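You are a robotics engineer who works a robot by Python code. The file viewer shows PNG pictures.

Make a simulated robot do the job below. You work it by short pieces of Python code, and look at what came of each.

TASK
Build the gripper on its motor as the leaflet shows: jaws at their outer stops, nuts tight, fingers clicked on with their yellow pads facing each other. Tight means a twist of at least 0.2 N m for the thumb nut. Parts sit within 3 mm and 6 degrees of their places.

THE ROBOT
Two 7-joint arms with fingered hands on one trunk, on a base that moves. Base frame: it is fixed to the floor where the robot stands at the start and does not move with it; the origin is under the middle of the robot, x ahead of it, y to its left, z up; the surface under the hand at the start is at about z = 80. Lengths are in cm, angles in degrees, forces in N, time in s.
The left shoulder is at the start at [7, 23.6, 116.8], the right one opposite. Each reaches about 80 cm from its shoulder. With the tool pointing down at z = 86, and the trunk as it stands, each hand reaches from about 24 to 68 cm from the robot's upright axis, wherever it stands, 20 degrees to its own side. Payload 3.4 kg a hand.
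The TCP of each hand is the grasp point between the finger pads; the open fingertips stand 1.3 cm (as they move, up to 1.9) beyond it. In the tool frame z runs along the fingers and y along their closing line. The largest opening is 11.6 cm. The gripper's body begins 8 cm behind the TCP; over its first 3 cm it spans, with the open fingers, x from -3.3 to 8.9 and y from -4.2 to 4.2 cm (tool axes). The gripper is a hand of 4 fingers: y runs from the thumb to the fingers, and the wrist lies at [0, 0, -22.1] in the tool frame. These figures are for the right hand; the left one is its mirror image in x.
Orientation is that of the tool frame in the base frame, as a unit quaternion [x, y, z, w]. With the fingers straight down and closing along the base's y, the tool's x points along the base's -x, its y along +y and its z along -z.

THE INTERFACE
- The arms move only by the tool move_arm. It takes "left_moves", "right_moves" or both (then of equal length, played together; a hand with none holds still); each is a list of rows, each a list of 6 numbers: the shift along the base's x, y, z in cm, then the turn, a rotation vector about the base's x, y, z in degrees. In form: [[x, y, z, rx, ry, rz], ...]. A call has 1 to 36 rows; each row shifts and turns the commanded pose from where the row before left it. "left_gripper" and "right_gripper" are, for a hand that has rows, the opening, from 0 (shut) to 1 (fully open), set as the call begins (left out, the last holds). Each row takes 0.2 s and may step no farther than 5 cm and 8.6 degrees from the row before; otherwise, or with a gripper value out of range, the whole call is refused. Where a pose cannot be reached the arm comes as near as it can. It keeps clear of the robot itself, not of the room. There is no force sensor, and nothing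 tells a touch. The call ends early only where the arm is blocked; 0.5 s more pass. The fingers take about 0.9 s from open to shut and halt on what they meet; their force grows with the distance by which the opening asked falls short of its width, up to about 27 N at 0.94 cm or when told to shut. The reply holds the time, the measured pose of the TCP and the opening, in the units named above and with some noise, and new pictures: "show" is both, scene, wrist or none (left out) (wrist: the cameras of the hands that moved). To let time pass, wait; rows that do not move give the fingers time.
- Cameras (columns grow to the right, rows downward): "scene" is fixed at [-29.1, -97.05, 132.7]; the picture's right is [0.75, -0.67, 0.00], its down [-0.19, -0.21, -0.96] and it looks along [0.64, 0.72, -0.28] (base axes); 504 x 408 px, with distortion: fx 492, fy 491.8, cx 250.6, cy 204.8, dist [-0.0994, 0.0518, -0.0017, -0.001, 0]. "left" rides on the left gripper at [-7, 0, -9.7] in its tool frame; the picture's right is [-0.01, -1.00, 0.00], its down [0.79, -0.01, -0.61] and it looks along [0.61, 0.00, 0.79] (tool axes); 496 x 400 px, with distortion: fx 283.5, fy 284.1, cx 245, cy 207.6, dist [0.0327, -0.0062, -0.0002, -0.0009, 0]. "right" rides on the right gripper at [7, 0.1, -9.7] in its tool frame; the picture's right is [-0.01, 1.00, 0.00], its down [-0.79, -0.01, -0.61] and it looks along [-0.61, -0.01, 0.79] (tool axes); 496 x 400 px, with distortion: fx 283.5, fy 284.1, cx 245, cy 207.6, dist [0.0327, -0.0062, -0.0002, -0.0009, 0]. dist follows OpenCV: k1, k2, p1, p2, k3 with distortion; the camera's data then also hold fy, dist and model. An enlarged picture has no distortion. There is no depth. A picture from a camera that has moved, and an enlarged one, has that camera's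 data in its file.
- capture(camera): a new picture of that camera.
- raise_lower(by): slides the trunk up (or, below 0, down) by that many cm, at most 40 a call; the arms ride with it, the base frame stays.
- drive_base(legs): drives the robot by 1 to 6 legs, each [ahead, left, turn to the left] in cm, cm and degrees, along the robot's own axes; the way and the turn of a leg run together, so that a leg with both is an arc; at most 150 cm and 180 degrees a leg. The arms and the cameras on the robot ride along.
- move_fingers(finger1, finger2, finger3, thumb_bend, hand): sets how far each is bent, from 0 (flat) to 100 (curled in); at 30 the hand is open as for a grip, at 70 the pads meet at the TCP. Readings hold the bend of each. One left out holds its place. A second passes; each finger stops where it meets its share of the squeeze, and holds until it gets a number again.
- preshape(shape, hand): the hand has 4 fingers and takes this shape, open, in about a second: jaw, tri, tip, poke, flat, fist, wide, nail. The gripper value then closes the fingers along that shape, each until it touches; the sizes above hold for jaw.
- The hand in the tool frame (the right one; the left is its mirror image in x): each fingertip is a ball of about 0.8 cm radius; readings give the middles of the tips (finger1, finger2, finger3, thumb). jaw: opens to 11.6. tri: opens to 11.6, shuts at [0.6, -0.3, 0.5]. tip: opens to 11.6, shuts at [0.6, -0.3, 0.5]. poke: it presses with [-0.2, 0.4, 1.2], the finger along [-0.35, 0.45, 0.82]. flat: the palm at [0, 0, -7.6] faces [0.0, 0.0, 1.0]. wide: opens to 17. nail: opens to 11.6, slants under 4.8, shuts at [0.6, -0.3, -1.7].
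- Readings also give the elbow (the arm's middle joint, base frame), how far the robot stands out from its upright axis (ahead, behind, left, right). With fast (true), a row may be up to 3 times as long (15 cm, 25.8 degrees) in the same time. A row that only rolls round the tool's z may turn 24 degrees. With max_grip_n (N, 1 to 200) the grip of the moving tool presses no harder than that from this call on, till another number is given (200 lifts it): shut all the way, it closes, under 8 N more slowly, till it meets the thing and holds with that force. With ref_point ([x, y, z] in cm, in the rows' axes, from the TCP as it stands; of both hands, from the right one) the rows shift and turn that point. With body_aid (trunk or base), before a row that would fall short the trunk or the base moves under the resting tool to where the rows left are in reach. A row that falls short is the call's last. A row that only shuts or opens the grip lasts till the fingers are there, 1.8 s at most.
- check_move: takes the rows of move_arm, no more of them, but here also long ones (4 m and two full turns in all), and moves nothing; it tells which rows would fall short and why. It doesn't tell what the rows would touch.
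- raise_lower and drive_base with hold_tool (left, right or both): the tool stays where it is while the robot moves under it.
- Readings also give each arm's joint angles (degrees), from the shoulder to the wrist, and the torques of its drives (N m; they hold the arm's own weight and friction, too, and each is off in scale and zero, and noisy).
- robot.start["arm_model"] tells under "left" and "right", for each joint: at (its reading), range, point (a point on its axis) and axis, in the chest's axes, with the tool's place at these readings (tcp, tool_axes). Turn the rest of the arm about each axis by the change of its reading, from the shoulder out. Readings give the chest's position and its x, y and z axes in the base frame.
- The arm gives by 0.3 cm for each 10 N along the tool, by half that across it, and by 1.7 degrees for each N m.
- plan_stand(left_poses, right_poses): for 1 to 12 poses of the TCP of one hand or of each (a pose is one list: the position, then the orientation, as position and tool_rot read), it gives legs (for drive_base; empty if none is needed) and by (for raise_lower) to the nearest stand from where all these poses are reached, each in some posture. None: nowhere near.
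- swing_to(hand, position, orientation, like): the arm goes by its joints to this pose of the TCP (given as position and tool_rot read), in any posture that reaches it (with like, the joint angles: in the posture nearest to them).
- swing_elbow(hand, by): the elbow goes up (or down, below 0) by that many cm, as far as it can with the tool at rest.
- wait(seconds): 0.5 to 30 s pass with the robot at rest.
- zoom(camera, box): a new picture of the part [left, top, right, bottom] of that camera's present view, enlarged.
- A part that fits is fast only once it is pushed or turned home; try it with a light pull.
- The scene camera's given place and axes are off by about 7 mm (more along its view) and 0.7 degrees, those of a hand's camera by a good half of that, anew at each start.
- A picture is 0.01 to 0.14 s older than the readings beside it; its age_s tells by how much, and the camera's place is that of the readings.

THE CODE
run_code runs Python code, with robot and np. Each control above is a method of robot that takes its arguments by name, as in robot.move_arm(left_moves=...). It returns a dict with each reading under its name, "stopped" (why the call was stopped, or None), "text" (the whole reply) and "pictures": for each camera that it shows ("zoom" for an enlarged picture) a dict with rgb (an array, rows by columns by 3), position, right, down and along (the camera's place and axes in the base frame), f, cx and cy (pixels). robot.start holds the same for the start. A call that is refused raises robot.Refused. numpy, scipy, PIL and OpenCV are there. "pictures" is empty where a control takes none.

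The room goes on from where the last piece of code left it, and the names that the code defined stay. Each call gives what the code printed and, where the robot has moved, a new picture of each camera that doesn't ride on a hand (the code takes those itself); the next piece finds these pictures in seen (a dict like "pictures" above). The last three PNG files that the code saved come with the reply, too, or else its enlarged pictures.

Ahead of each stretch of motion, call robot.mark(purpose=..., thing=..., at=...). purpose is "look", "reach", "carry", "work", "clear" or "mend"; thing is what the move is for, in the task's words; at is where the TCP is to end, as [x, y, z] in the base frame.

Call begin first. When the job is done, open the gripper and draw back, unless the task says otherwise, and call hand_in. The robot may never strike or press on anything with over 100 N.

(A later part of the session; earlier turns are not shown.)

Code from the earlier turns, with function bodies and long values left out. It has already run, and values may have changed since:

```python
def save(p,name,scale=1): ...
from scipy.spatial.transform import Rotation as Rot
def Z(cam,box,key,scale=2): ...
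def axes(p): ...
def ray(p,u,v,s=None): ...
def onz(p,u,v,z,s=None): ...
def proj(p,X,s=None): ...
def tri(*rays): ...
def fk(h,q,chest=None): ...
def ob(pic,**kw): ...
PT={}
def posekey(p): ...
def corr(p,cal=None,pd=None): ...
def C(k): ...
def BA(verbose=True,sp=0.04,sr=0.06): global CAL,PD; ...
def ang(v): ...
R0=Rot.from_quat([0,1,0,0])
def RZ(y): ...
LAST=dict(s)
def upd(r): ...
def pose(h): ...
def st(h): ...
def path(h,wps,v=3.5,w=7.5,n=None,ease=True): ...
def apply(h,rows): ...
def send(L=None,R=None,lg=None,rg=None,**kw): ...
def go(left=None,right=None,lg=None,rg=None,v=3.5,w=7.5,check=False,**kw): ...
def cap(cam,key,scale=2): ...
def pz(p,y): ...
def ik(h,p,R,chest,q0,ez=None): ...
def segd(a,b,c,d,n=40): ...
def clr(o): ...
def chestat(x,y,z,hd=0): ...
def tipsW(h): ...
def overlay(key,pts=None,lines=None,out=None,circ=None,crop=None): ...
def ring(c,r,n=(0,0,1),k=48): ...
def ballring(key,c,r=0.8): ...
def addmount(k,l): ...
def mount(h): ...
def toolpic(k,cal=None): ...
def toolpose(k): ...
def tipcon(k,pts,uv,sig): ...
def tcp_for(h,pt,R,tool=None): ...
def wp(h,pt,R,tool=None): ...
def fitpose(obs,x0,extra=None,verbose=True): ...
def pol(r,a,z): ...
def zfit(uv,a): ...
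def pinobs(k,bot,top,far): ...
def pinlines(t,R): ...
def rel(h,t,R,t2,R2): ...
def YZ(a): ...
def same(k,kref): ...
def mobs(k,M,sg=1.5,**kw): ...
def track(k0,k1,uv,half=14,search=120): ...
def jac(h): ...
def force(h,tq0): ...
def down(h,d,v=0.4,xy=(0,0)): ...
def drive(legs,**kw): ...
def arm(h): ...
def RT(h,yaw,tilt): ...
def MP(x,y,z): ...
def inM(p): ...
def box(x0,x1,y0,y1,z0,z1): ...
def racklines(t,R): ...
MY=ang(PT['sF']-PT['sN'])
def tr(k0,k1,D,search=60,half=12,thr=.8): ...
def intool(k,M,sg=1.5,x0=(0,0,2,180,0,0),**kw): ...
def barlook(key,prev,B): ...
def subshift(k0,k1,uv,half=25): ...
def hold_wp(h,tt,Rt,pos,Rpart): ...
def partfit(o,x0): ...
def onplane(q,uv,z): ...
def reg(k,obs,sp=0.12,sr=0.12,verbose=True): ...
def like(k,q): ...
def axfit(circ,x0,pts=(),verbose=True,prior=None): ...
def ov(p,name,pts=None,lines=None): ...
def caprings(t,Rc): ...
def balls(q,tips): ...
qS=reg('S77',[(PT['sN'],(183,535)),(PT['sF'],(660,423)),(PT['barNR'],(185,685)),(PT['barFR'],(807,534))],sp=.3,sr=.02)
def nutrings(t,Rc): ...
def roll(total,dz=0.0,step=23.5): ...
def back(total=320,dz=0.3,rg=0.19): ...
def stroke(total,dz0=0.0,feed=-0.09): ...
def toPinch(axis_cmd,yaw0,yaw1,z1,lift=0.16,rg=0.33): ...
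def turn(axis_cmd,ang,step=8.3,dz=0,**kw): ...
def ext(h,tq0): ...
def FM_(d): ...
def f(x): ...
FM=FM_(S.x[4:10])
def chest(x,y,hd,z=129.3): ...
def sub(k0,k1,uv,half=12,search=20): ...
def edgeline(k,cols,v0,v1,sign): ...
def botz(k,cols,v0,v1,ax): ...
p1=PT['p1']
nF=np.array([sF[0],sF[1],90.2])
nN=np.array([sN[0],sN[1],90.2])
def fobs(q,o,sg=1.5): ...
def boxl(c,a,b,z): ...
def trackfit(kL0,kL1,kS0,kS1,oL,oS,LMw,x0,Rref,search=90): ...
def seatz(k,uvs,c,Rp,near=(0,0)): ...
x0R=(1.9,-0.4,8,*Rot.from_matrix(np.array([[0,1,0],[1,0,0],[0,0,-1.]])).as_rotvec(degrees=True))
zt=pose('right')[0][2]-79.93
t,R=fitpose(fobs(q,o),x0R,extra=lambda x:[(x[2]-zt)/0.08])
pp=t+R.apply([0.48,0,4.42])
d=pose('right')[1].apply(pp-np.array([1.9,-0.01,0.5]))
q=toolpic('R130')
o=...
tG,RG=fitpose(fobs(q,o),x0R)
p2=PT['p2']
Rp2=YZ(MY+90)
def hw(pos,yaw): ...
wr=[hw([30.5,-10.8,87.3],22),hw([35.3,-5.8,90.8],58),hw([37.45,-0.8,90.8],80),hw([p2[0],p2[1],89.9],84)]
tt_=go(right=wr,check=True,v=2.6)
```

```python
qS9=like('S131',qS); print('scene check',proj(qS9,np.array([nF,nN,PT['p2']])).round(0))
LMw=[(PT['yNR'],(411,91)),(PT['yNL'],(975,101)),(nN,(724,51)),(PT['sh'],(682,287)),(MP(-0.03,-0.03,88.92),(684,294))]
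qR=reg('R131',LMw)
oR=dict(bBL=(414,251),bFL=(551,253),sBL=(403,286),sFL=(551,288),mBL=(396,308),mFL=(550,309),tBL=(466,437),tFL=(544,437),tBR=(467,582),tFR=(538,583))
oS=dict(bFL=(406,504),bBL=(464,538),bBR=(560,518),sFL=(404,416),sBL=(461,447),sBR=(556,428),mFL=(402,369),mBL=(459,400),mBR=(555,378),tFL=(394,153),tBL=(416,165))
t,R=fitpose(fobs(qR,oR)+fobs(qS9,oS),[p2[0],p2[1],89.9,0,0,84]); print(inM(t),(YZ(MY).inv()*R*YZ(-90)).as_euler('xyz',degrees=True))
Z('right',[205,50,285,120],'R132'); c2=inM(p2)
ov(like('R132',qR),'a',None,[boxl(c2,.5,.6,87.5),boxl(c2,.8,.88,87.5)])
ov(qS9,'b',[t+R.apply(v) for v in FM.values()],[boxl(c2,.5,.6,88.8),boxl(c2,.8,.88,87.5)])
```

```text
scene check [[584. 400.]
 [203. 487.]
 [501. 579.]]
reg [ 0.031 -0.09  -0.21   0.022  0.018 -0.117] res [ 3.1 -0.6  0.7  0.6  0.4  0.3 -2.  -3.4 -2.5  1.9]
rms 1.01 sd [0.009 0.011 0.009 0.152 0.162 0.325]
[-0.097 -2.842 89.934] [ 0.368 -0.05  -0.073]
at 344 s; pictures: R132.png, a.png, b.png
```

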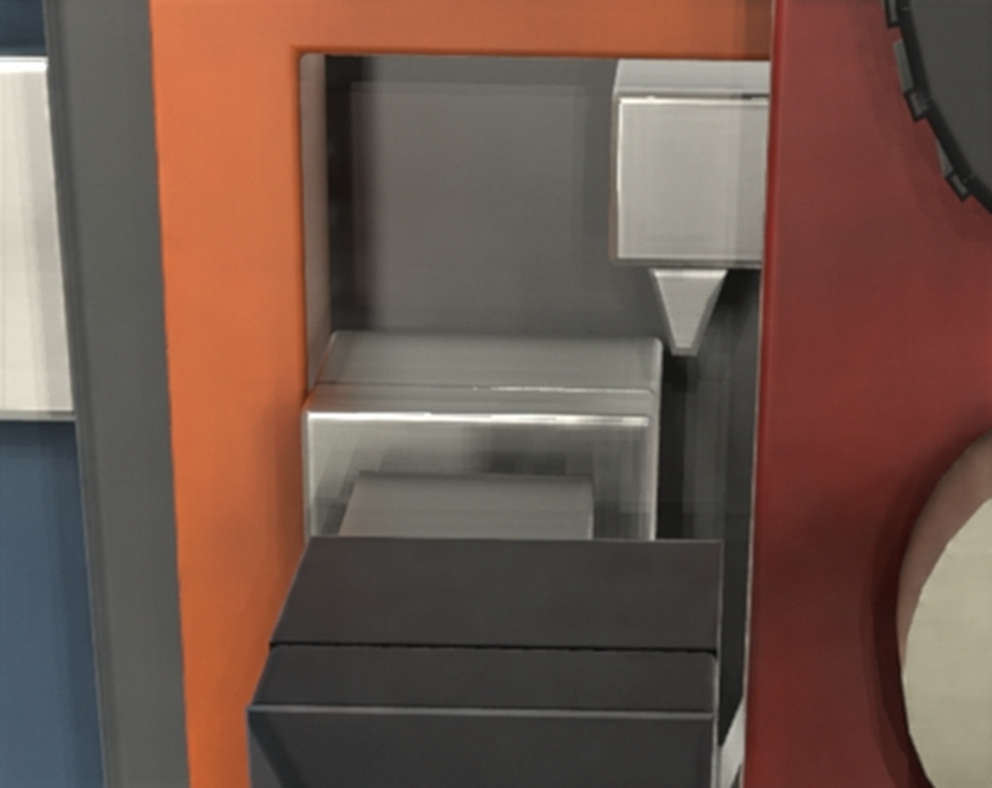

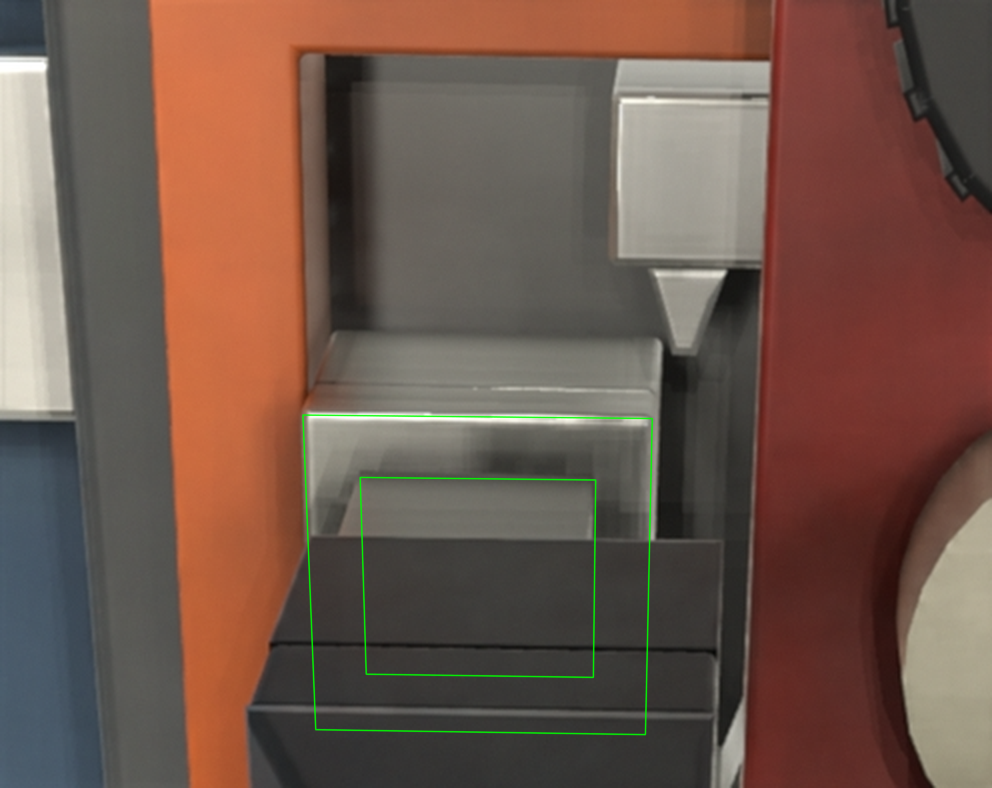

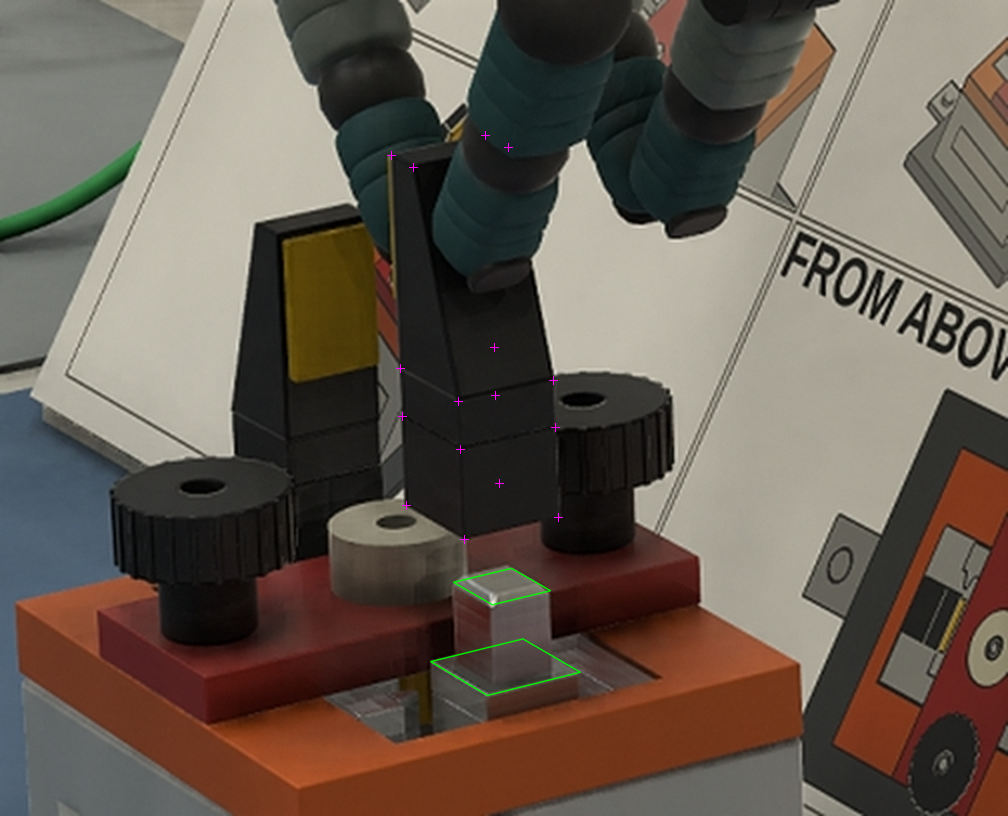

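```python
d=YZ(MY).apply([0.09,-0.27,0])
send(R=[[d[0]*.6,d[1]*.6,-0.22,0,0,0],[d[0]*.4,d[1]*.4,-0.27,0,0,0],[0,0,-0.22,0,0,0]]); st('right')
Z('right',[130,30,370,240],'R133'); Z('scene',[165,210,215,258],'S133')
t,R,qR,oR1,oS1,LM1=trackfit('R131','R133','S131','S133',oR,oS,LMw,[p2[0],p2[1],89.2,0,0,84],Rp2,search=70)
ov(like('S133',qS),'b',[t+R.apply(v) for v in FM.values()],[boxl(c2,.5,.6,88.8)])
```

```text
NOTE ["right joints allow a turn about the tool's z of: [230.0, -200.0]"]
right t 344.5 pos [39.53  1.25 94.19] rpy [-3.429 -0.29  -5.842] cmd [39.554  1.211 94.121] w 0.71 
  q [47.0, 27.0, -93.6, 117.0, 45.2, -91.2, 4.1] tq [8.21, -0.3, 3.32, 4.28, -0.07, 0.0, -0.14] elbow [36.37, -27.67, 119.75] 
  tips [[1.9, 1.14, 0.42], [-1.95, 0.51, 0.32], [-1.88, -0.45, 0.28], [1.81, -0.97, 0.26]] bend [68.0, 72.0, 72.0, 67.0]
lost 1 0.30762219429016113
reg [-0.081  0.019 -0.141 -0.     0.051 -0.123] res [ 2.1 -0.5  2.6  0.  -3.1 -3.  -2.7  3.3]
rms 14.48 sd [0.02  0.024 0.023 0.272 0.323 0.542]
part [ 0.036 -2.906 89.248] [ 2.6   -0.83   0.151] 10 11
at 345 s; pictures: scene, R133.png, S133.png, b.png
```

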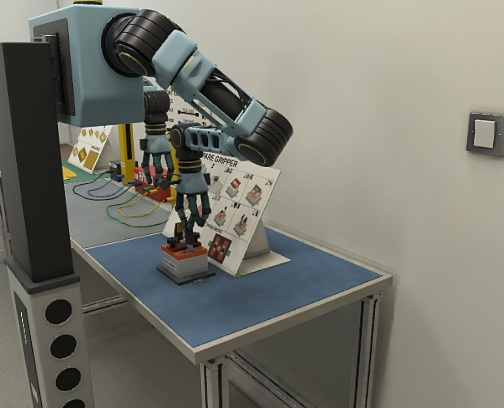

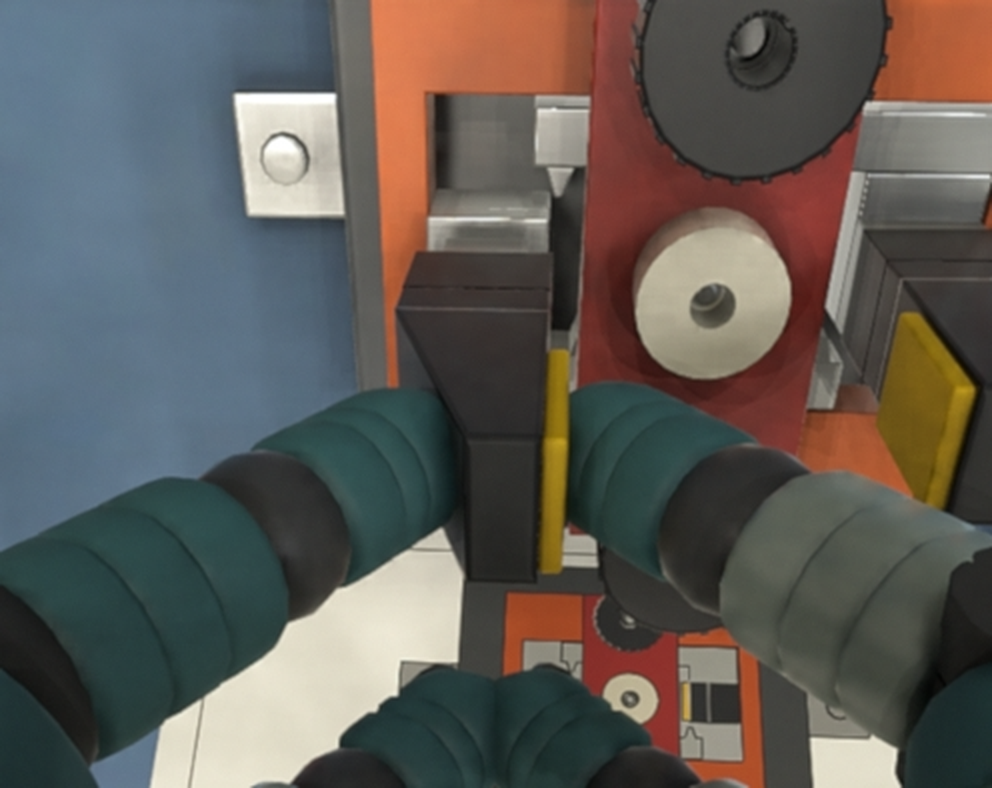

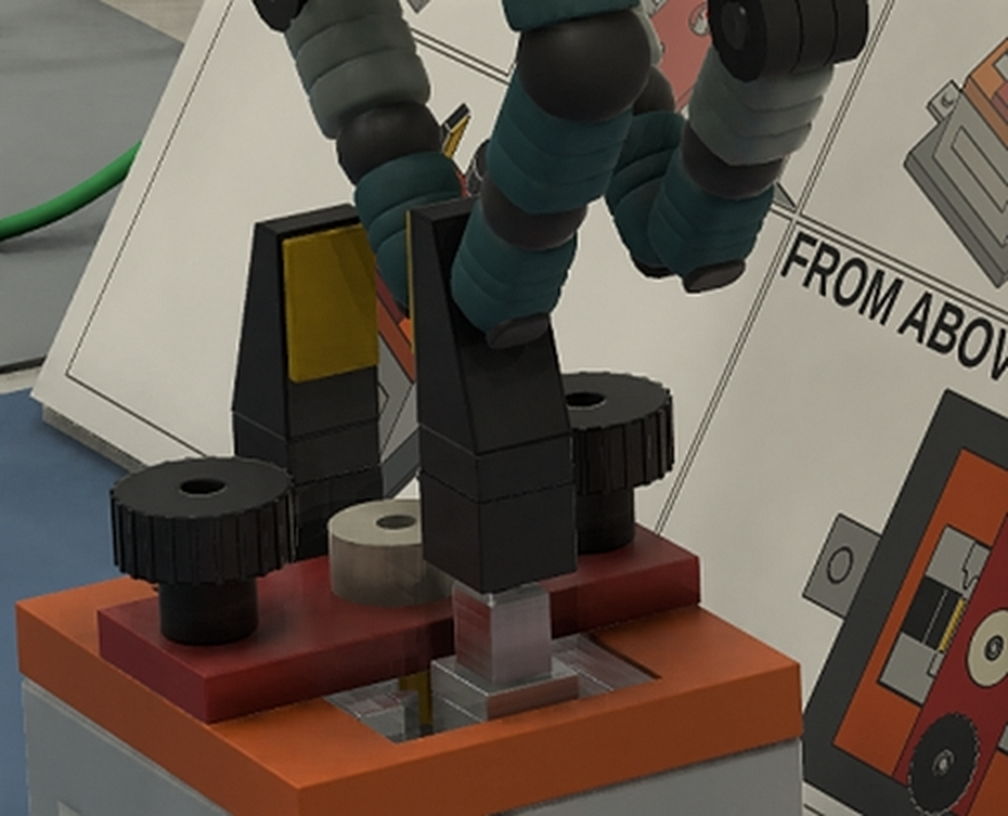

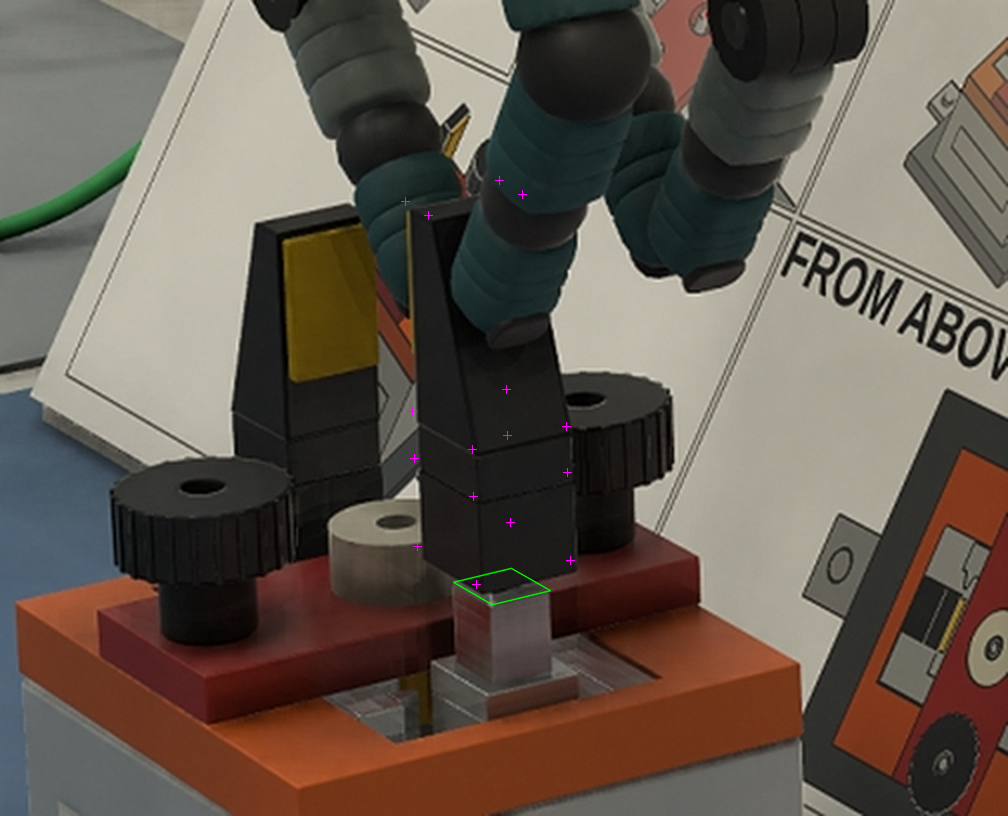

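```python
qR=reg('R133',[(PT['yNR'],(426,92)),(nN,(761,50)),(PT['sh'],(709,298)),(MP(-0.03,-0.03,88.92),(713,305))])
oS=dict(bFL=(424,560),bBL=(483,594),bBR=(578,572),sFL=(421,472),sBL=(480,502),sBR=(575,483),mFL=(419,424),mBL=(477,455),mBR=(572,434),tFL=(411,209),tBL=(433,221))
t,R=fitpose(fobs(qR,oR)+fobs(like('S133',qS),oS),[p2[0],p2[1],89.2,0,0,84]); print(inM(t),(YZ(MY).inv()*R*YZ(-90)).as_euler('xyz',degrees=True))
e=np.array([0.0,-3.165])-inM(t)[:2]; print(e)
if np.linalg.norm(e)<0.12:
    d=YZ(MY).apply([*e*0.7,0]); tq0=list(LAST['right_joint torques'])
    send(R=[[d[0],d[1],-0.13,0,0,0],[0,0,-0.2,0,0,0],[0,0,-0.25,0,0,0],[0,0,-0.25,0,0,0],[0,0,-0.2,0,0,0]]); st('right'); print(force('right',tq0))
    Z('right',[130,30,370,240],'R134'); Z('scene',[165,210,215,258],'S134')
```

```text
reg [-0.067  0.011 -0.177  0.006  0.046 -0.096] res [ 2.1 -0.4  1.7  0.  -1.5 -3.3 -3.1  3.1]
rms 0.95 sd [0.009 0.011 0.009 0.148 0.159 0.318]
[ 0.018 -3.13  89.11 ] [ 0.293 -0.174  0.011]
[-0.018 -0.035]
NOTE ["right joints allow a turn about the tool's z of: [230.0, -200.0]"]
right t 346.0 pos [39.65  1.08 93.09] rpy [-3.435 -0.175 -5.846] cmd [39.54   1.188 93.091] w 0.71 
  q [46.3, 26.6, -94.2, 115.1, 44.3, -89.7, 3.4] tq [8.08, -1.07, 3.17, 4.9, -0.13, -0.05, -0.14] elbow [36.38, -27.52, 119.15] 
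  tips [[1.9, 1.14, 0.42], [-1.95, 0.51, 0.32], [-1.88, -0.45, 0.28], [1.81, -0.97, 0.26]] bend [68.0, 72.0, 72.0, 67.0]
[ 0.924 -0.791 -1.157]
at 346 s; pictures: scene, R134.png, S134.png
```

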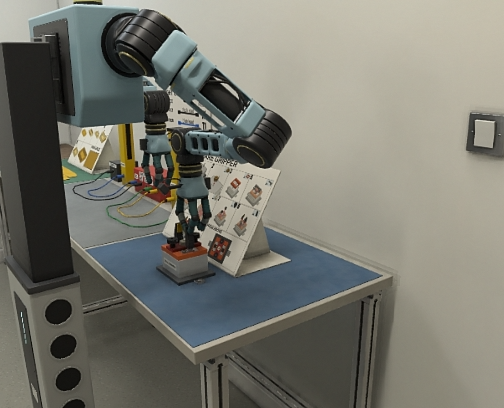

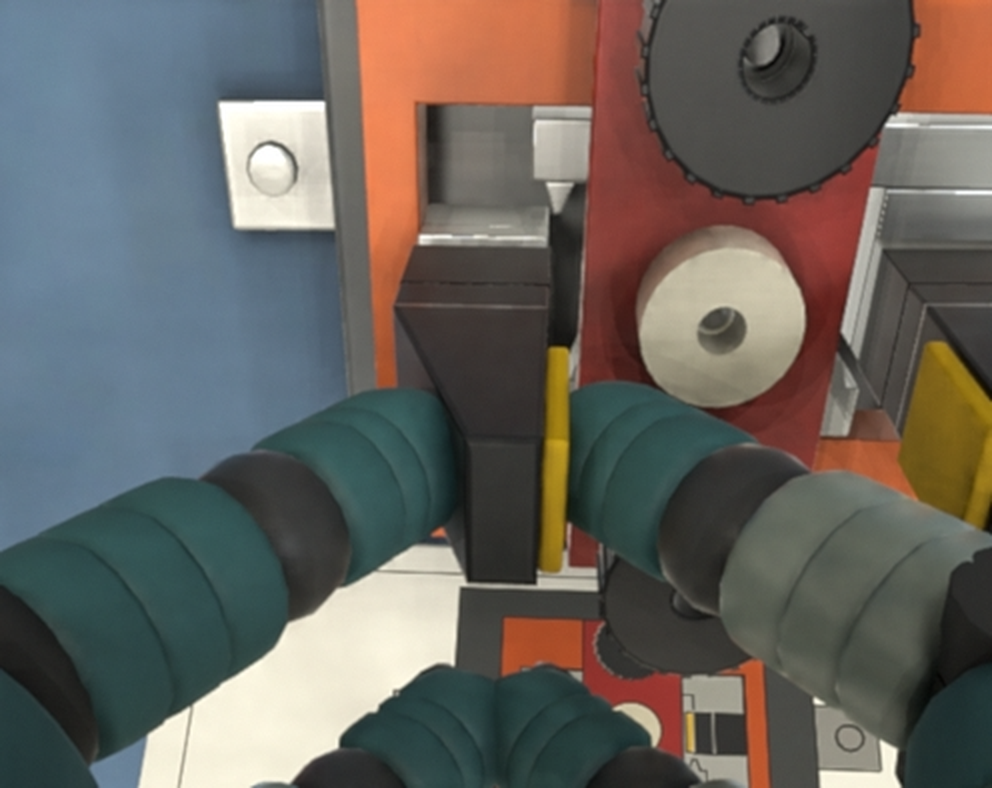

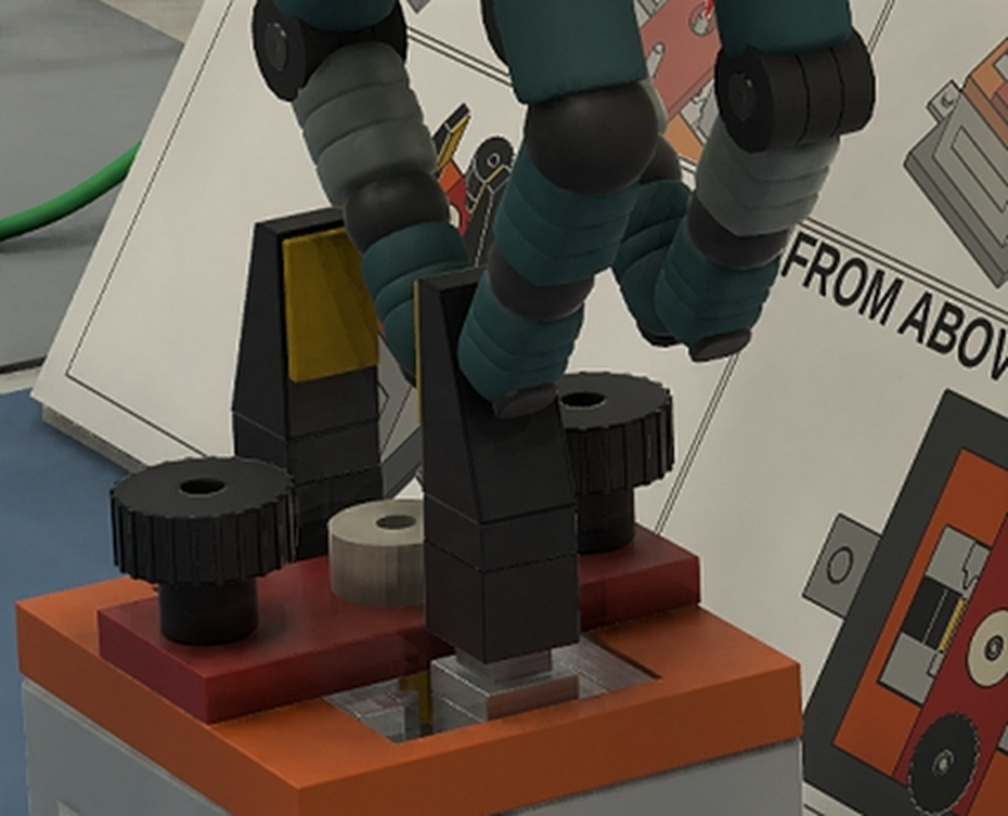

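```python
robot.mark(purpose='work',thing='second finger',at=[39.6,1.1,92.5])
tq0=list(LAST['right_joint torques'])
send(R=[[-0.06,0.02,-0.15,0,0,0],[0,0,-0.22,0,0,0],[0,0,-0.22,0,0,0],[0,0,-0.2,0,0,0],[0,0,-0.2,0,0,0],[0,0,-0.17,0,0,0]]); st('right'); print(force('right',tq0))
Z('right',[130,30,370,240],'R135'); Z('scene',[165,210,215,258],'S135'); Z('scene',[182,243,200,256],'S135z')
```

```text
NOTE ["right joints allow a turn about the tool's z of: [230.0, -200.0]"]
right t 347.5 pos [39.52  1.27 92.47] rpy [-3.555 -0.067 -5.849] cmd [39.48   1.208 91.931] w 0.74 
  q [45.9, 26.3, -94.5, 113.9, 44.0, -88.9, 2.9] tq [5.37, 0.42, 0.52, 1.48, -0.23, 0.54, -0.07] elbow [36.0, -27.3, 119.02] 
  tips [[1.9, 1.14, 0.42], [-1.95, 0.51, 0.32], [-1.88, -0.45, 0.28], [1.81, -0.97, 0.26]] bend [68.0, 72.0, 72.0, 67.0]
[-1.463 -1.803 16.529]
at 348 s; pictures: scene, R135.png, S135.png, S135z.png
```

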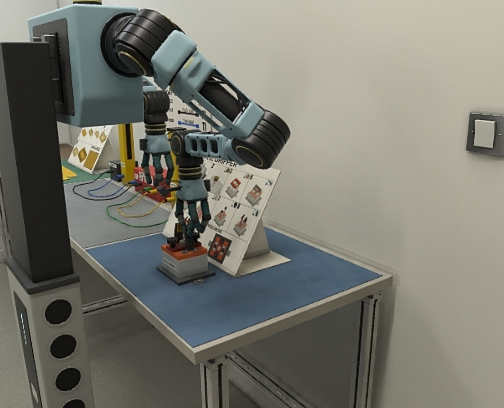

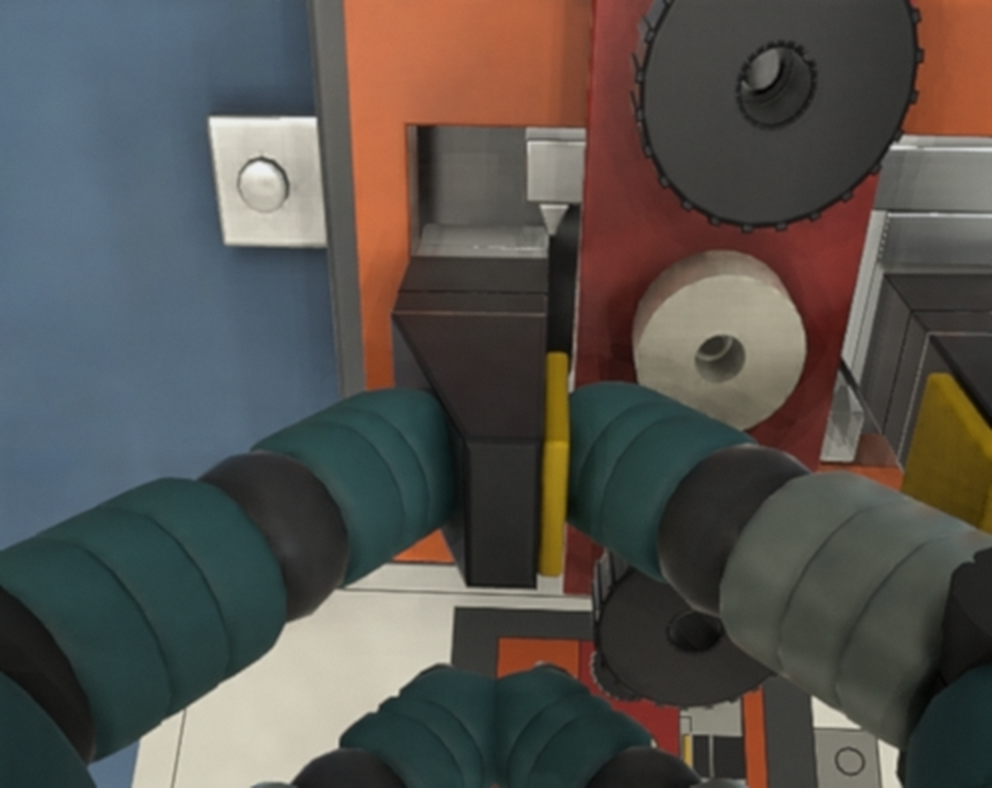

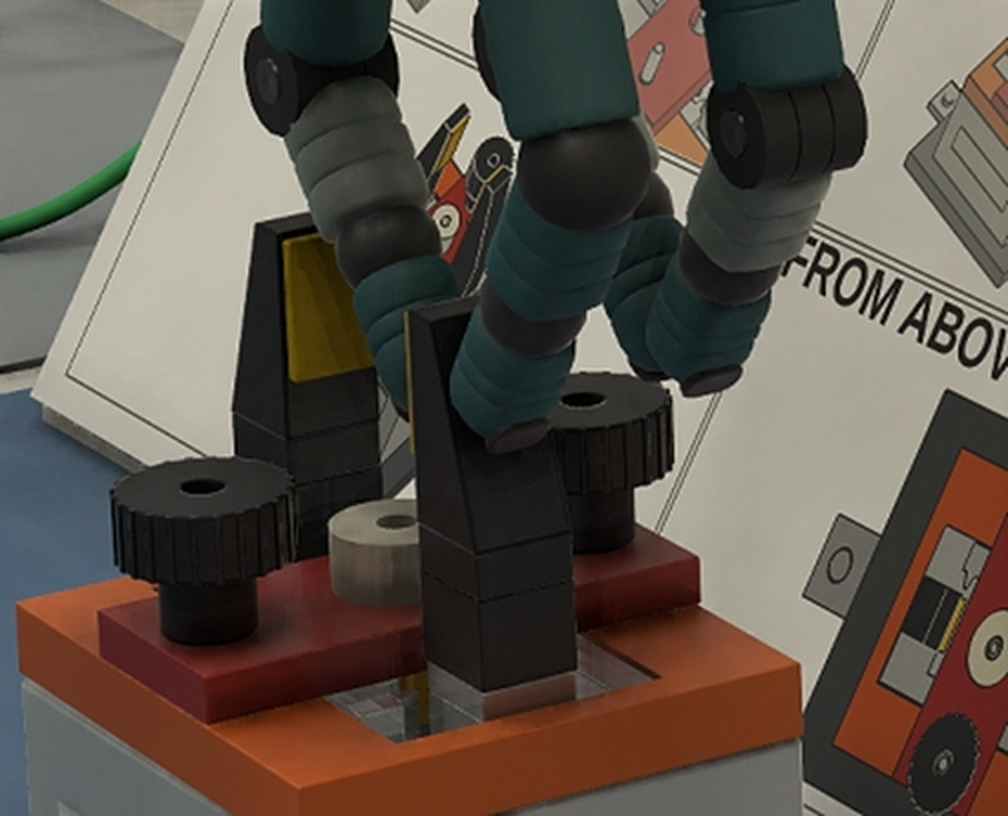

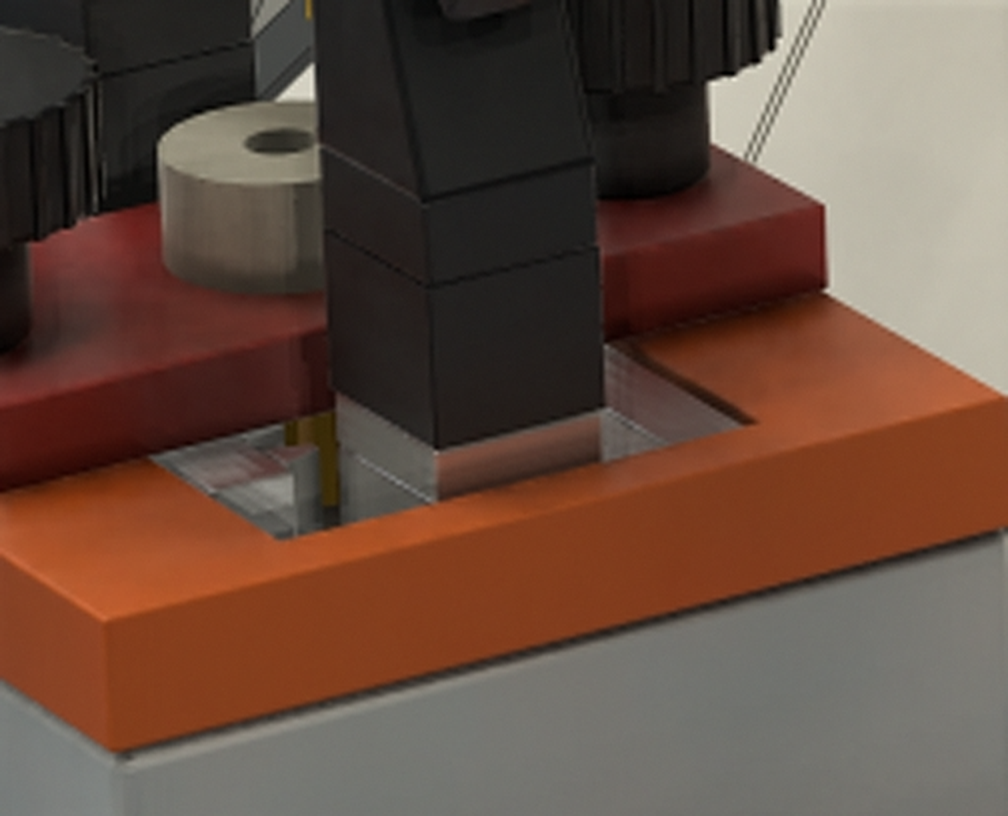

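```python
send(R=[[0,-0.04,0.25,0,0,0],[0,-0.04,0.25,0,0,0],[0,-0.03,0.2,0,0,0],[0,0,0.17,0,0,0]]); st('right'); print(force('right',tq0))
upd(robot.wait(seconds=0.5)); print(force('right',tq0),pose('right')[0])
Z('right',[130,30,370,240],'R136'); Z('scene',[165,210,215,258],'S136'); Z('scene',[182,243,200,256],'S136z')
print(sub('S135','S136',(480,598),half=8),sub('S135','S136',(710,380),half=8))
```

```text
NOTE ["right joints allow a turn about the tool's z of: [230.0, -200.0]"]
right t 348.7 pos [39.56  1.18 92.67] rpy [-3.537 -0.414 -5.953] cmd [39.48   1.098 92.801] w 0.7 
  q [45.9, 26.8, -94.5, 115.0, 43.6, -89.4, 3.5] tq [8.56, -0.19, 3.49, 5.19, 0.18, -0.52, -0.13] elbow [35.78, -27.28, 119.15] 
  tips [[1.9, 1.14, 0.42], [-1.95, 0.51, 0.32], [-1.88, -0.45, 0.28], [1.81, -0.97, 0.26]] bend [68.0, 72.0, 72.0, 67.0]
[ 0.625  2.781 -3.651]
[ 0.444  2.266 -2.666] [39.55  1.17 92.68]
[ 2.43 -5.04  0.81] [  5.92 -14.11   0.99]
at 349 s; pictures: scene, R136.png, S136.png, S136z.png
```

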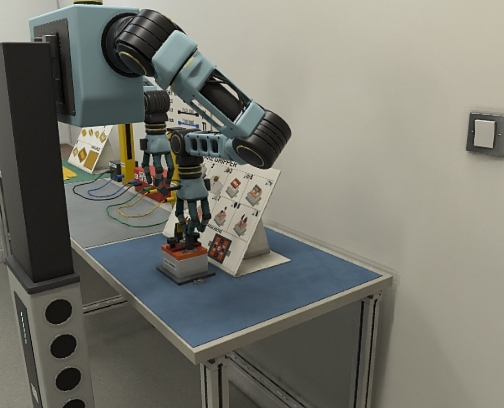

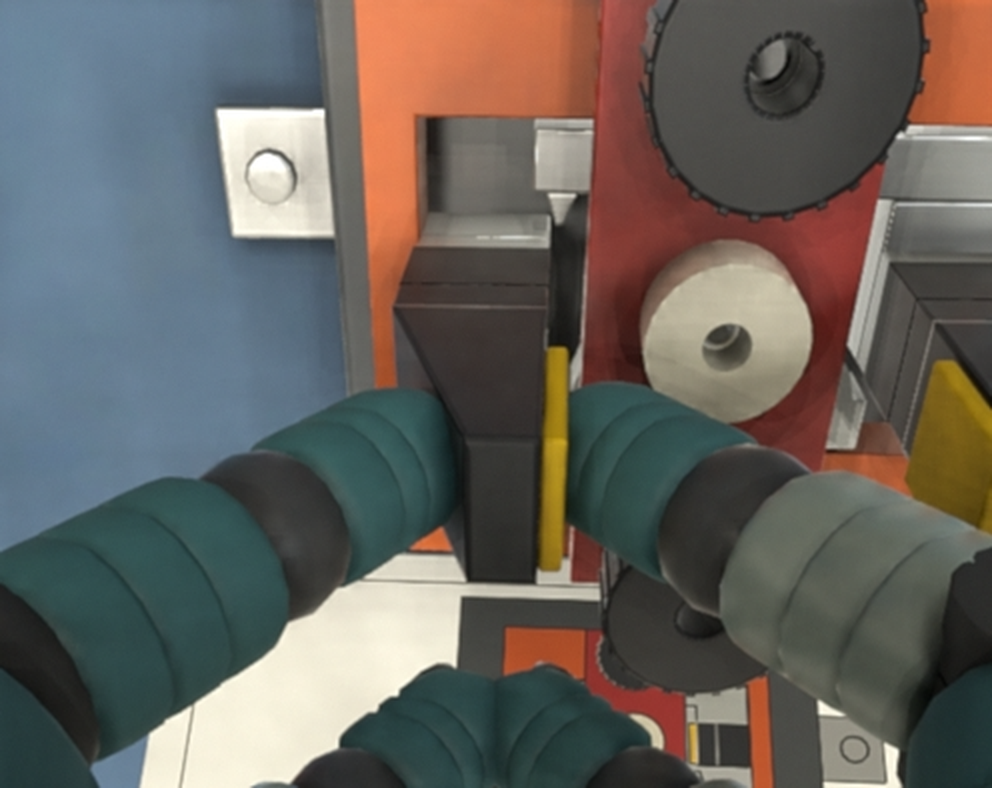

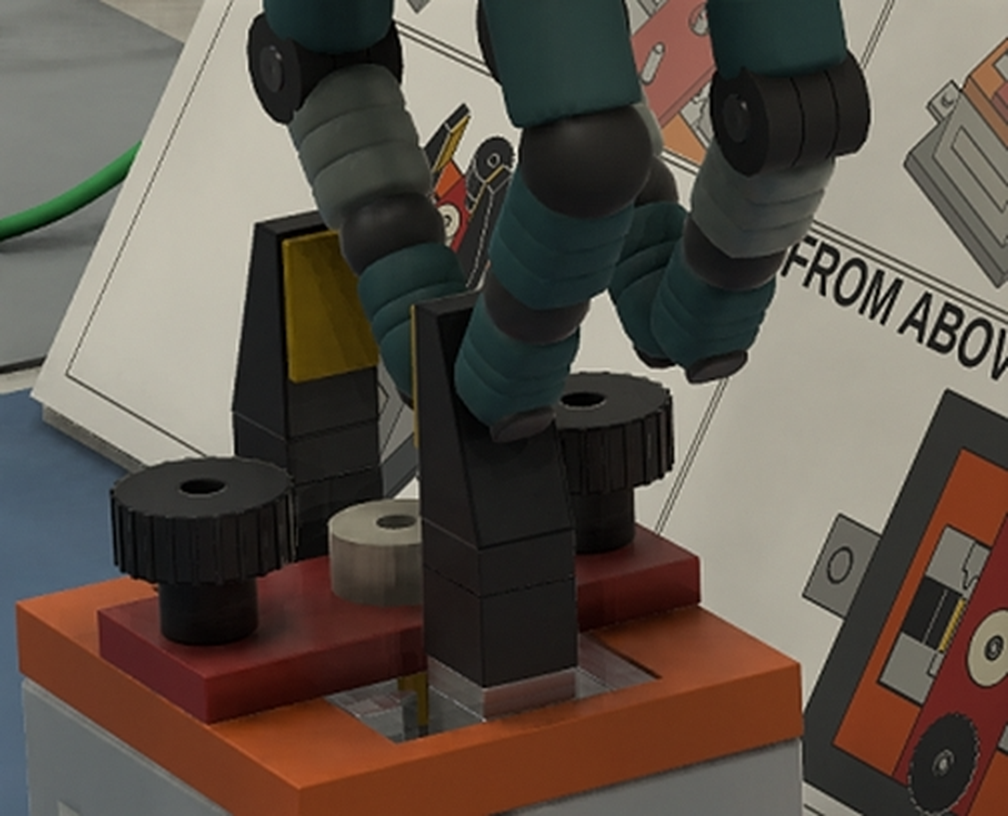

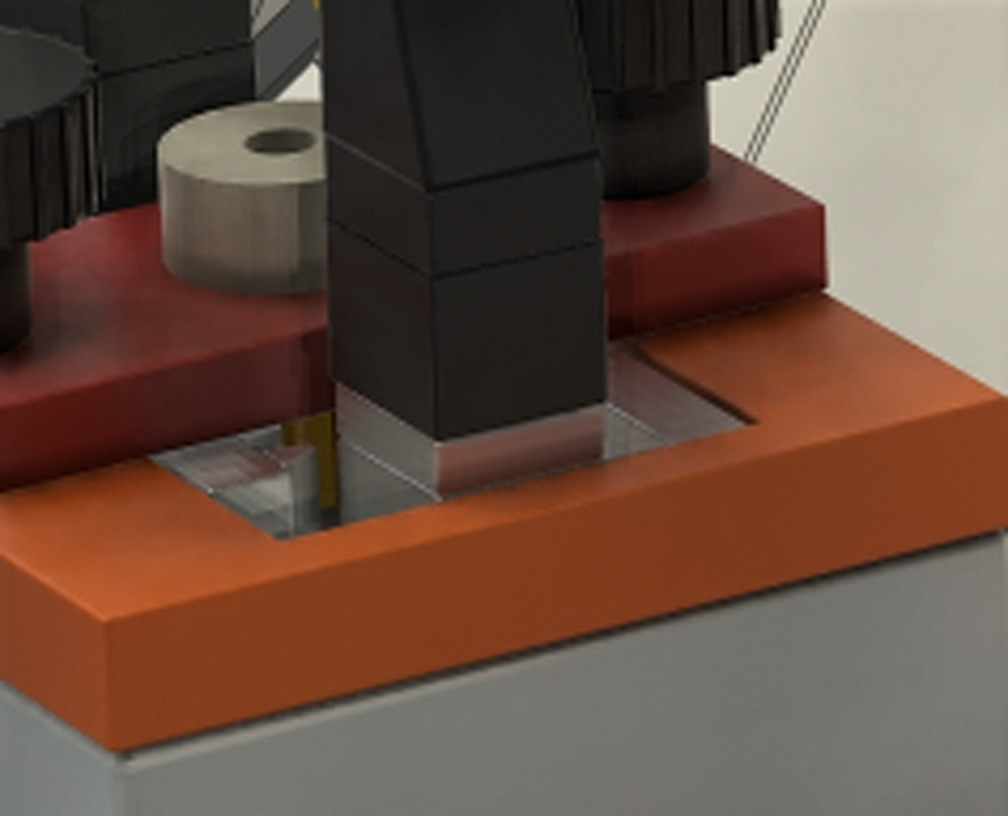

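```python
robot.mark(purpose='clear',thing='second finger',at=[42,-18,104])
send(R=[[0,0,-0.15,0,0,0],[0,0,-0.04,0,0,0],[0,0,0.0,0,0,0],[0,0,0.1,0,0,0],[0,0,0.6,0,0,0],[0,0,1.4,0,0,0],[0,0,2.0,0,0,0],[0,-0.2,2.0,0,0,0],[0,-0.5,1.5,0,0,0]],rg=0.21); st('right')
Z('right',[150,0,400,200],'R137'); Z('scene',[158,208,212,260],'S137')
```

```text
NOTE ["right joints allow a turn about the tool's z of: [180.0, -190.0]"]
right t 351.5 pos [ 39.39   0.37 100.22] rpy [-3.428 -0.293 -5.957] cmd [ 39.48    0.398 100.211] w 2.48 
  q [50.3, 29.2, -88.0, 126.3, 51.5, -99.2, 6.2] tq [8.95, -0.34, 3.98, 4.12, 0.07, -0.14, -0.12] elbow [37.16, -28.45, 121.0] 
  tips [[1.88, 1.99, 0.45], [-1.88, 1.98, 0.4], [-1.89, -1.98, 0.58], [1.71, -2.08, 0.41]] bend [62.0, 62.0, 62.0, 61.0]
at 352 s; pictures: scene, R137.png, S137.png
```

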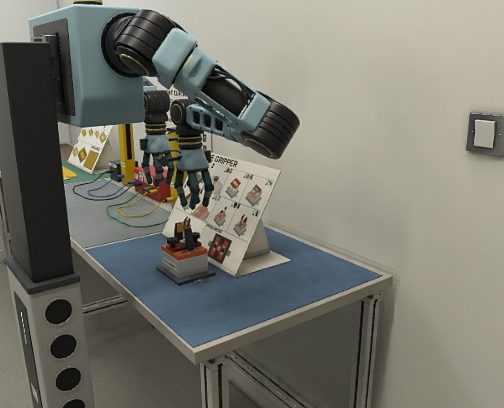

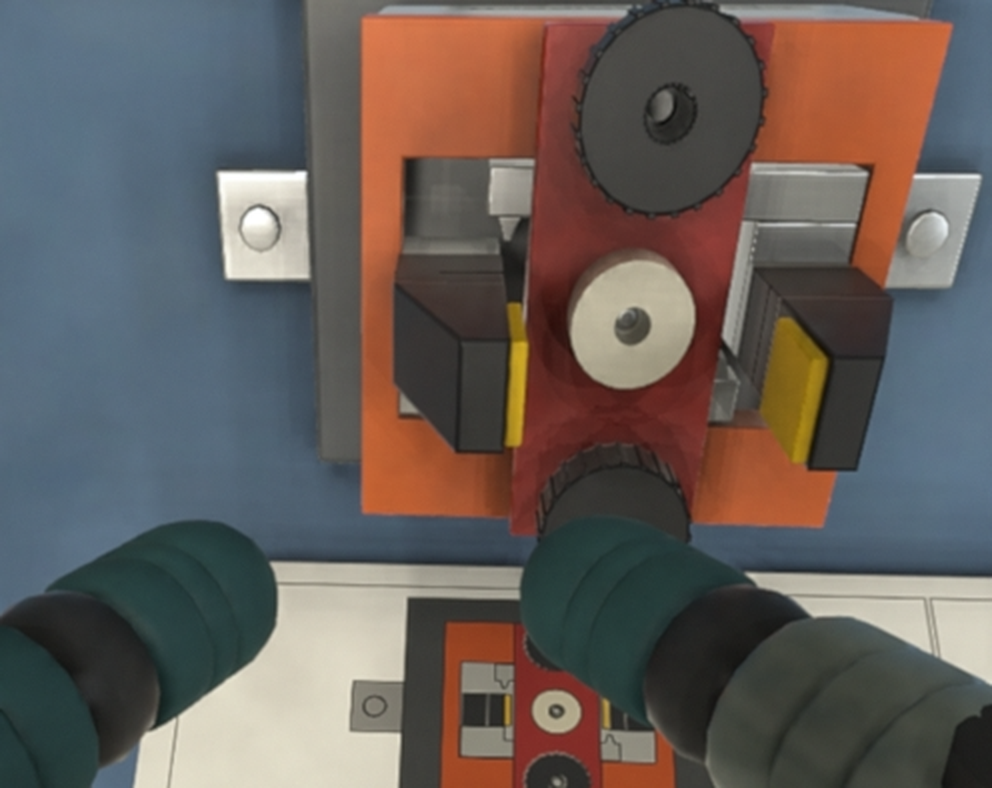

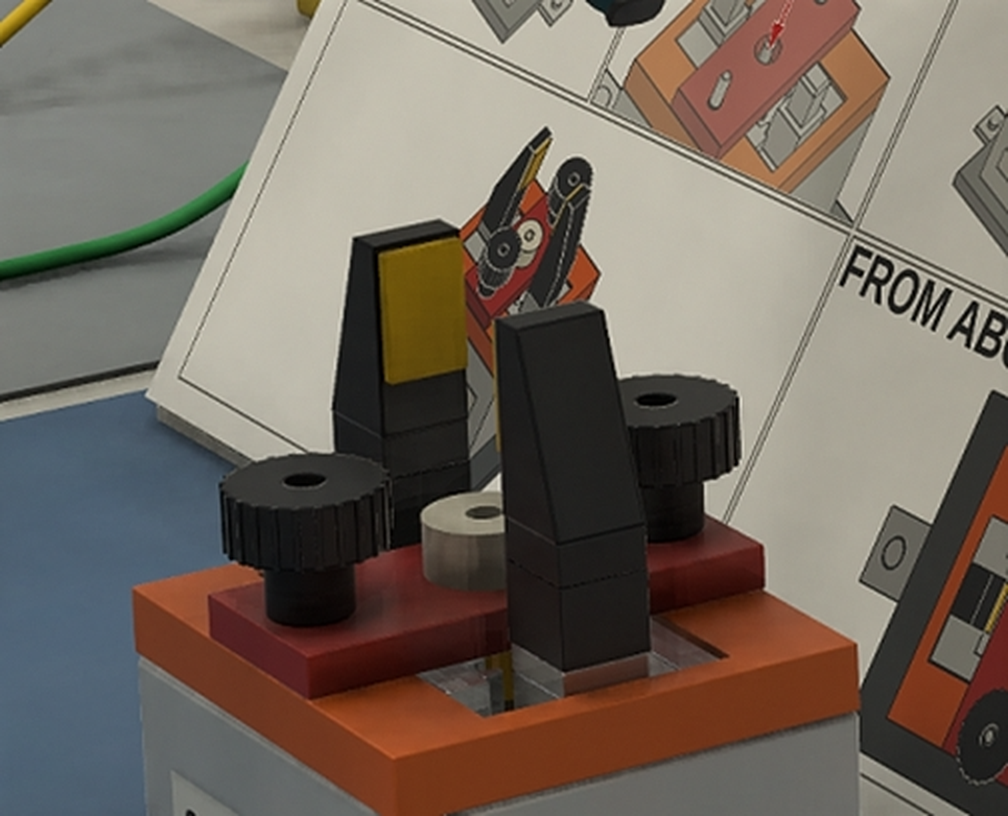

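```python
qR=reg('R137',[(PT['yNR'],(402,157)),(PT['yNL'],(875,164)),(nN,(670,113)),(MP(-0.03,-0.03,88.92),(632,325)),(PT['xNR'],(362,16)),(PT['xFR'],(362,513)),(PT['gFL'],(825,527)),(PT['gNL'],(952,23))])
qS_=like('S137',qS)
tA,RA=fitpose(fobs(qR,dict(bBL=(400,254),bFL=(501,255),mBL=(395,283),tBL=(459,339),tFL=(509,340),tBR=(456,452),tFR=(503,452)))+fobs(qS_,dict(bFL=(511,642),bBL=(564,672),bBR=(650,652),mBL=(558,545),mBR=(645,524),tFL=(499,319),tBL=(519,329),tBR=(604,310))),[p2[0],p2[1],87.5,0,0,84])
print('right finger',inM(tA),(YZ(MY).inv()*RA*YZ(-90)).as_euler('xyz',degrees=True))
tB,RB=fitpose(fobs(qR,dict(bFR=(754,267),bBR=(853,265),mBR=(892,296),tFR=(831,357),tBR=(884,357),tFL=(809,469),tBL=(857,470)))+fobs(qS_,dict(mBR=(333,409),mFR=(383,436),mFL=(467,418),tBR=(354,237),tFR=(374,248),tFL=(461,229),tBL=(441,220))),[p1[0],p1[1],87.5,0,0,-96])
print('left finger',inM(tB),(YZ(MY).inv()*RB*YZ(90)).as_euler('xyz',degrees=True))
Z('right',[240,30,300,115],'R138'); Z('right',[325,30,385,100],'R139'); Z('scene',[120,130,400,340],'S139')
```

```text
reg [ 0.015 -0.083 -0.179 -0.061  0.032  0.036] res [ 3.6 -2.1  0.1  1.3  0.7  0.5 -2.8  1.7  0.6  1.  -0.3  1.4 -0.6 -1.2 -1.2 -5.8]
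rms 0.81 sd [0.013 0.017 0.011 0.196 0.233 0.476]
right finger [-0.06  -3.162 87.535] [0.112 0.03  0.308]
rms 0.86 sd [0.016 0.023 0.013 0.291 0.208 0.473]
left finger [ 0.054  3.087 87.575] [-0.112  0.17   0.928]
at 352 s; pictures: R138.png, R139.png, S139.png
```

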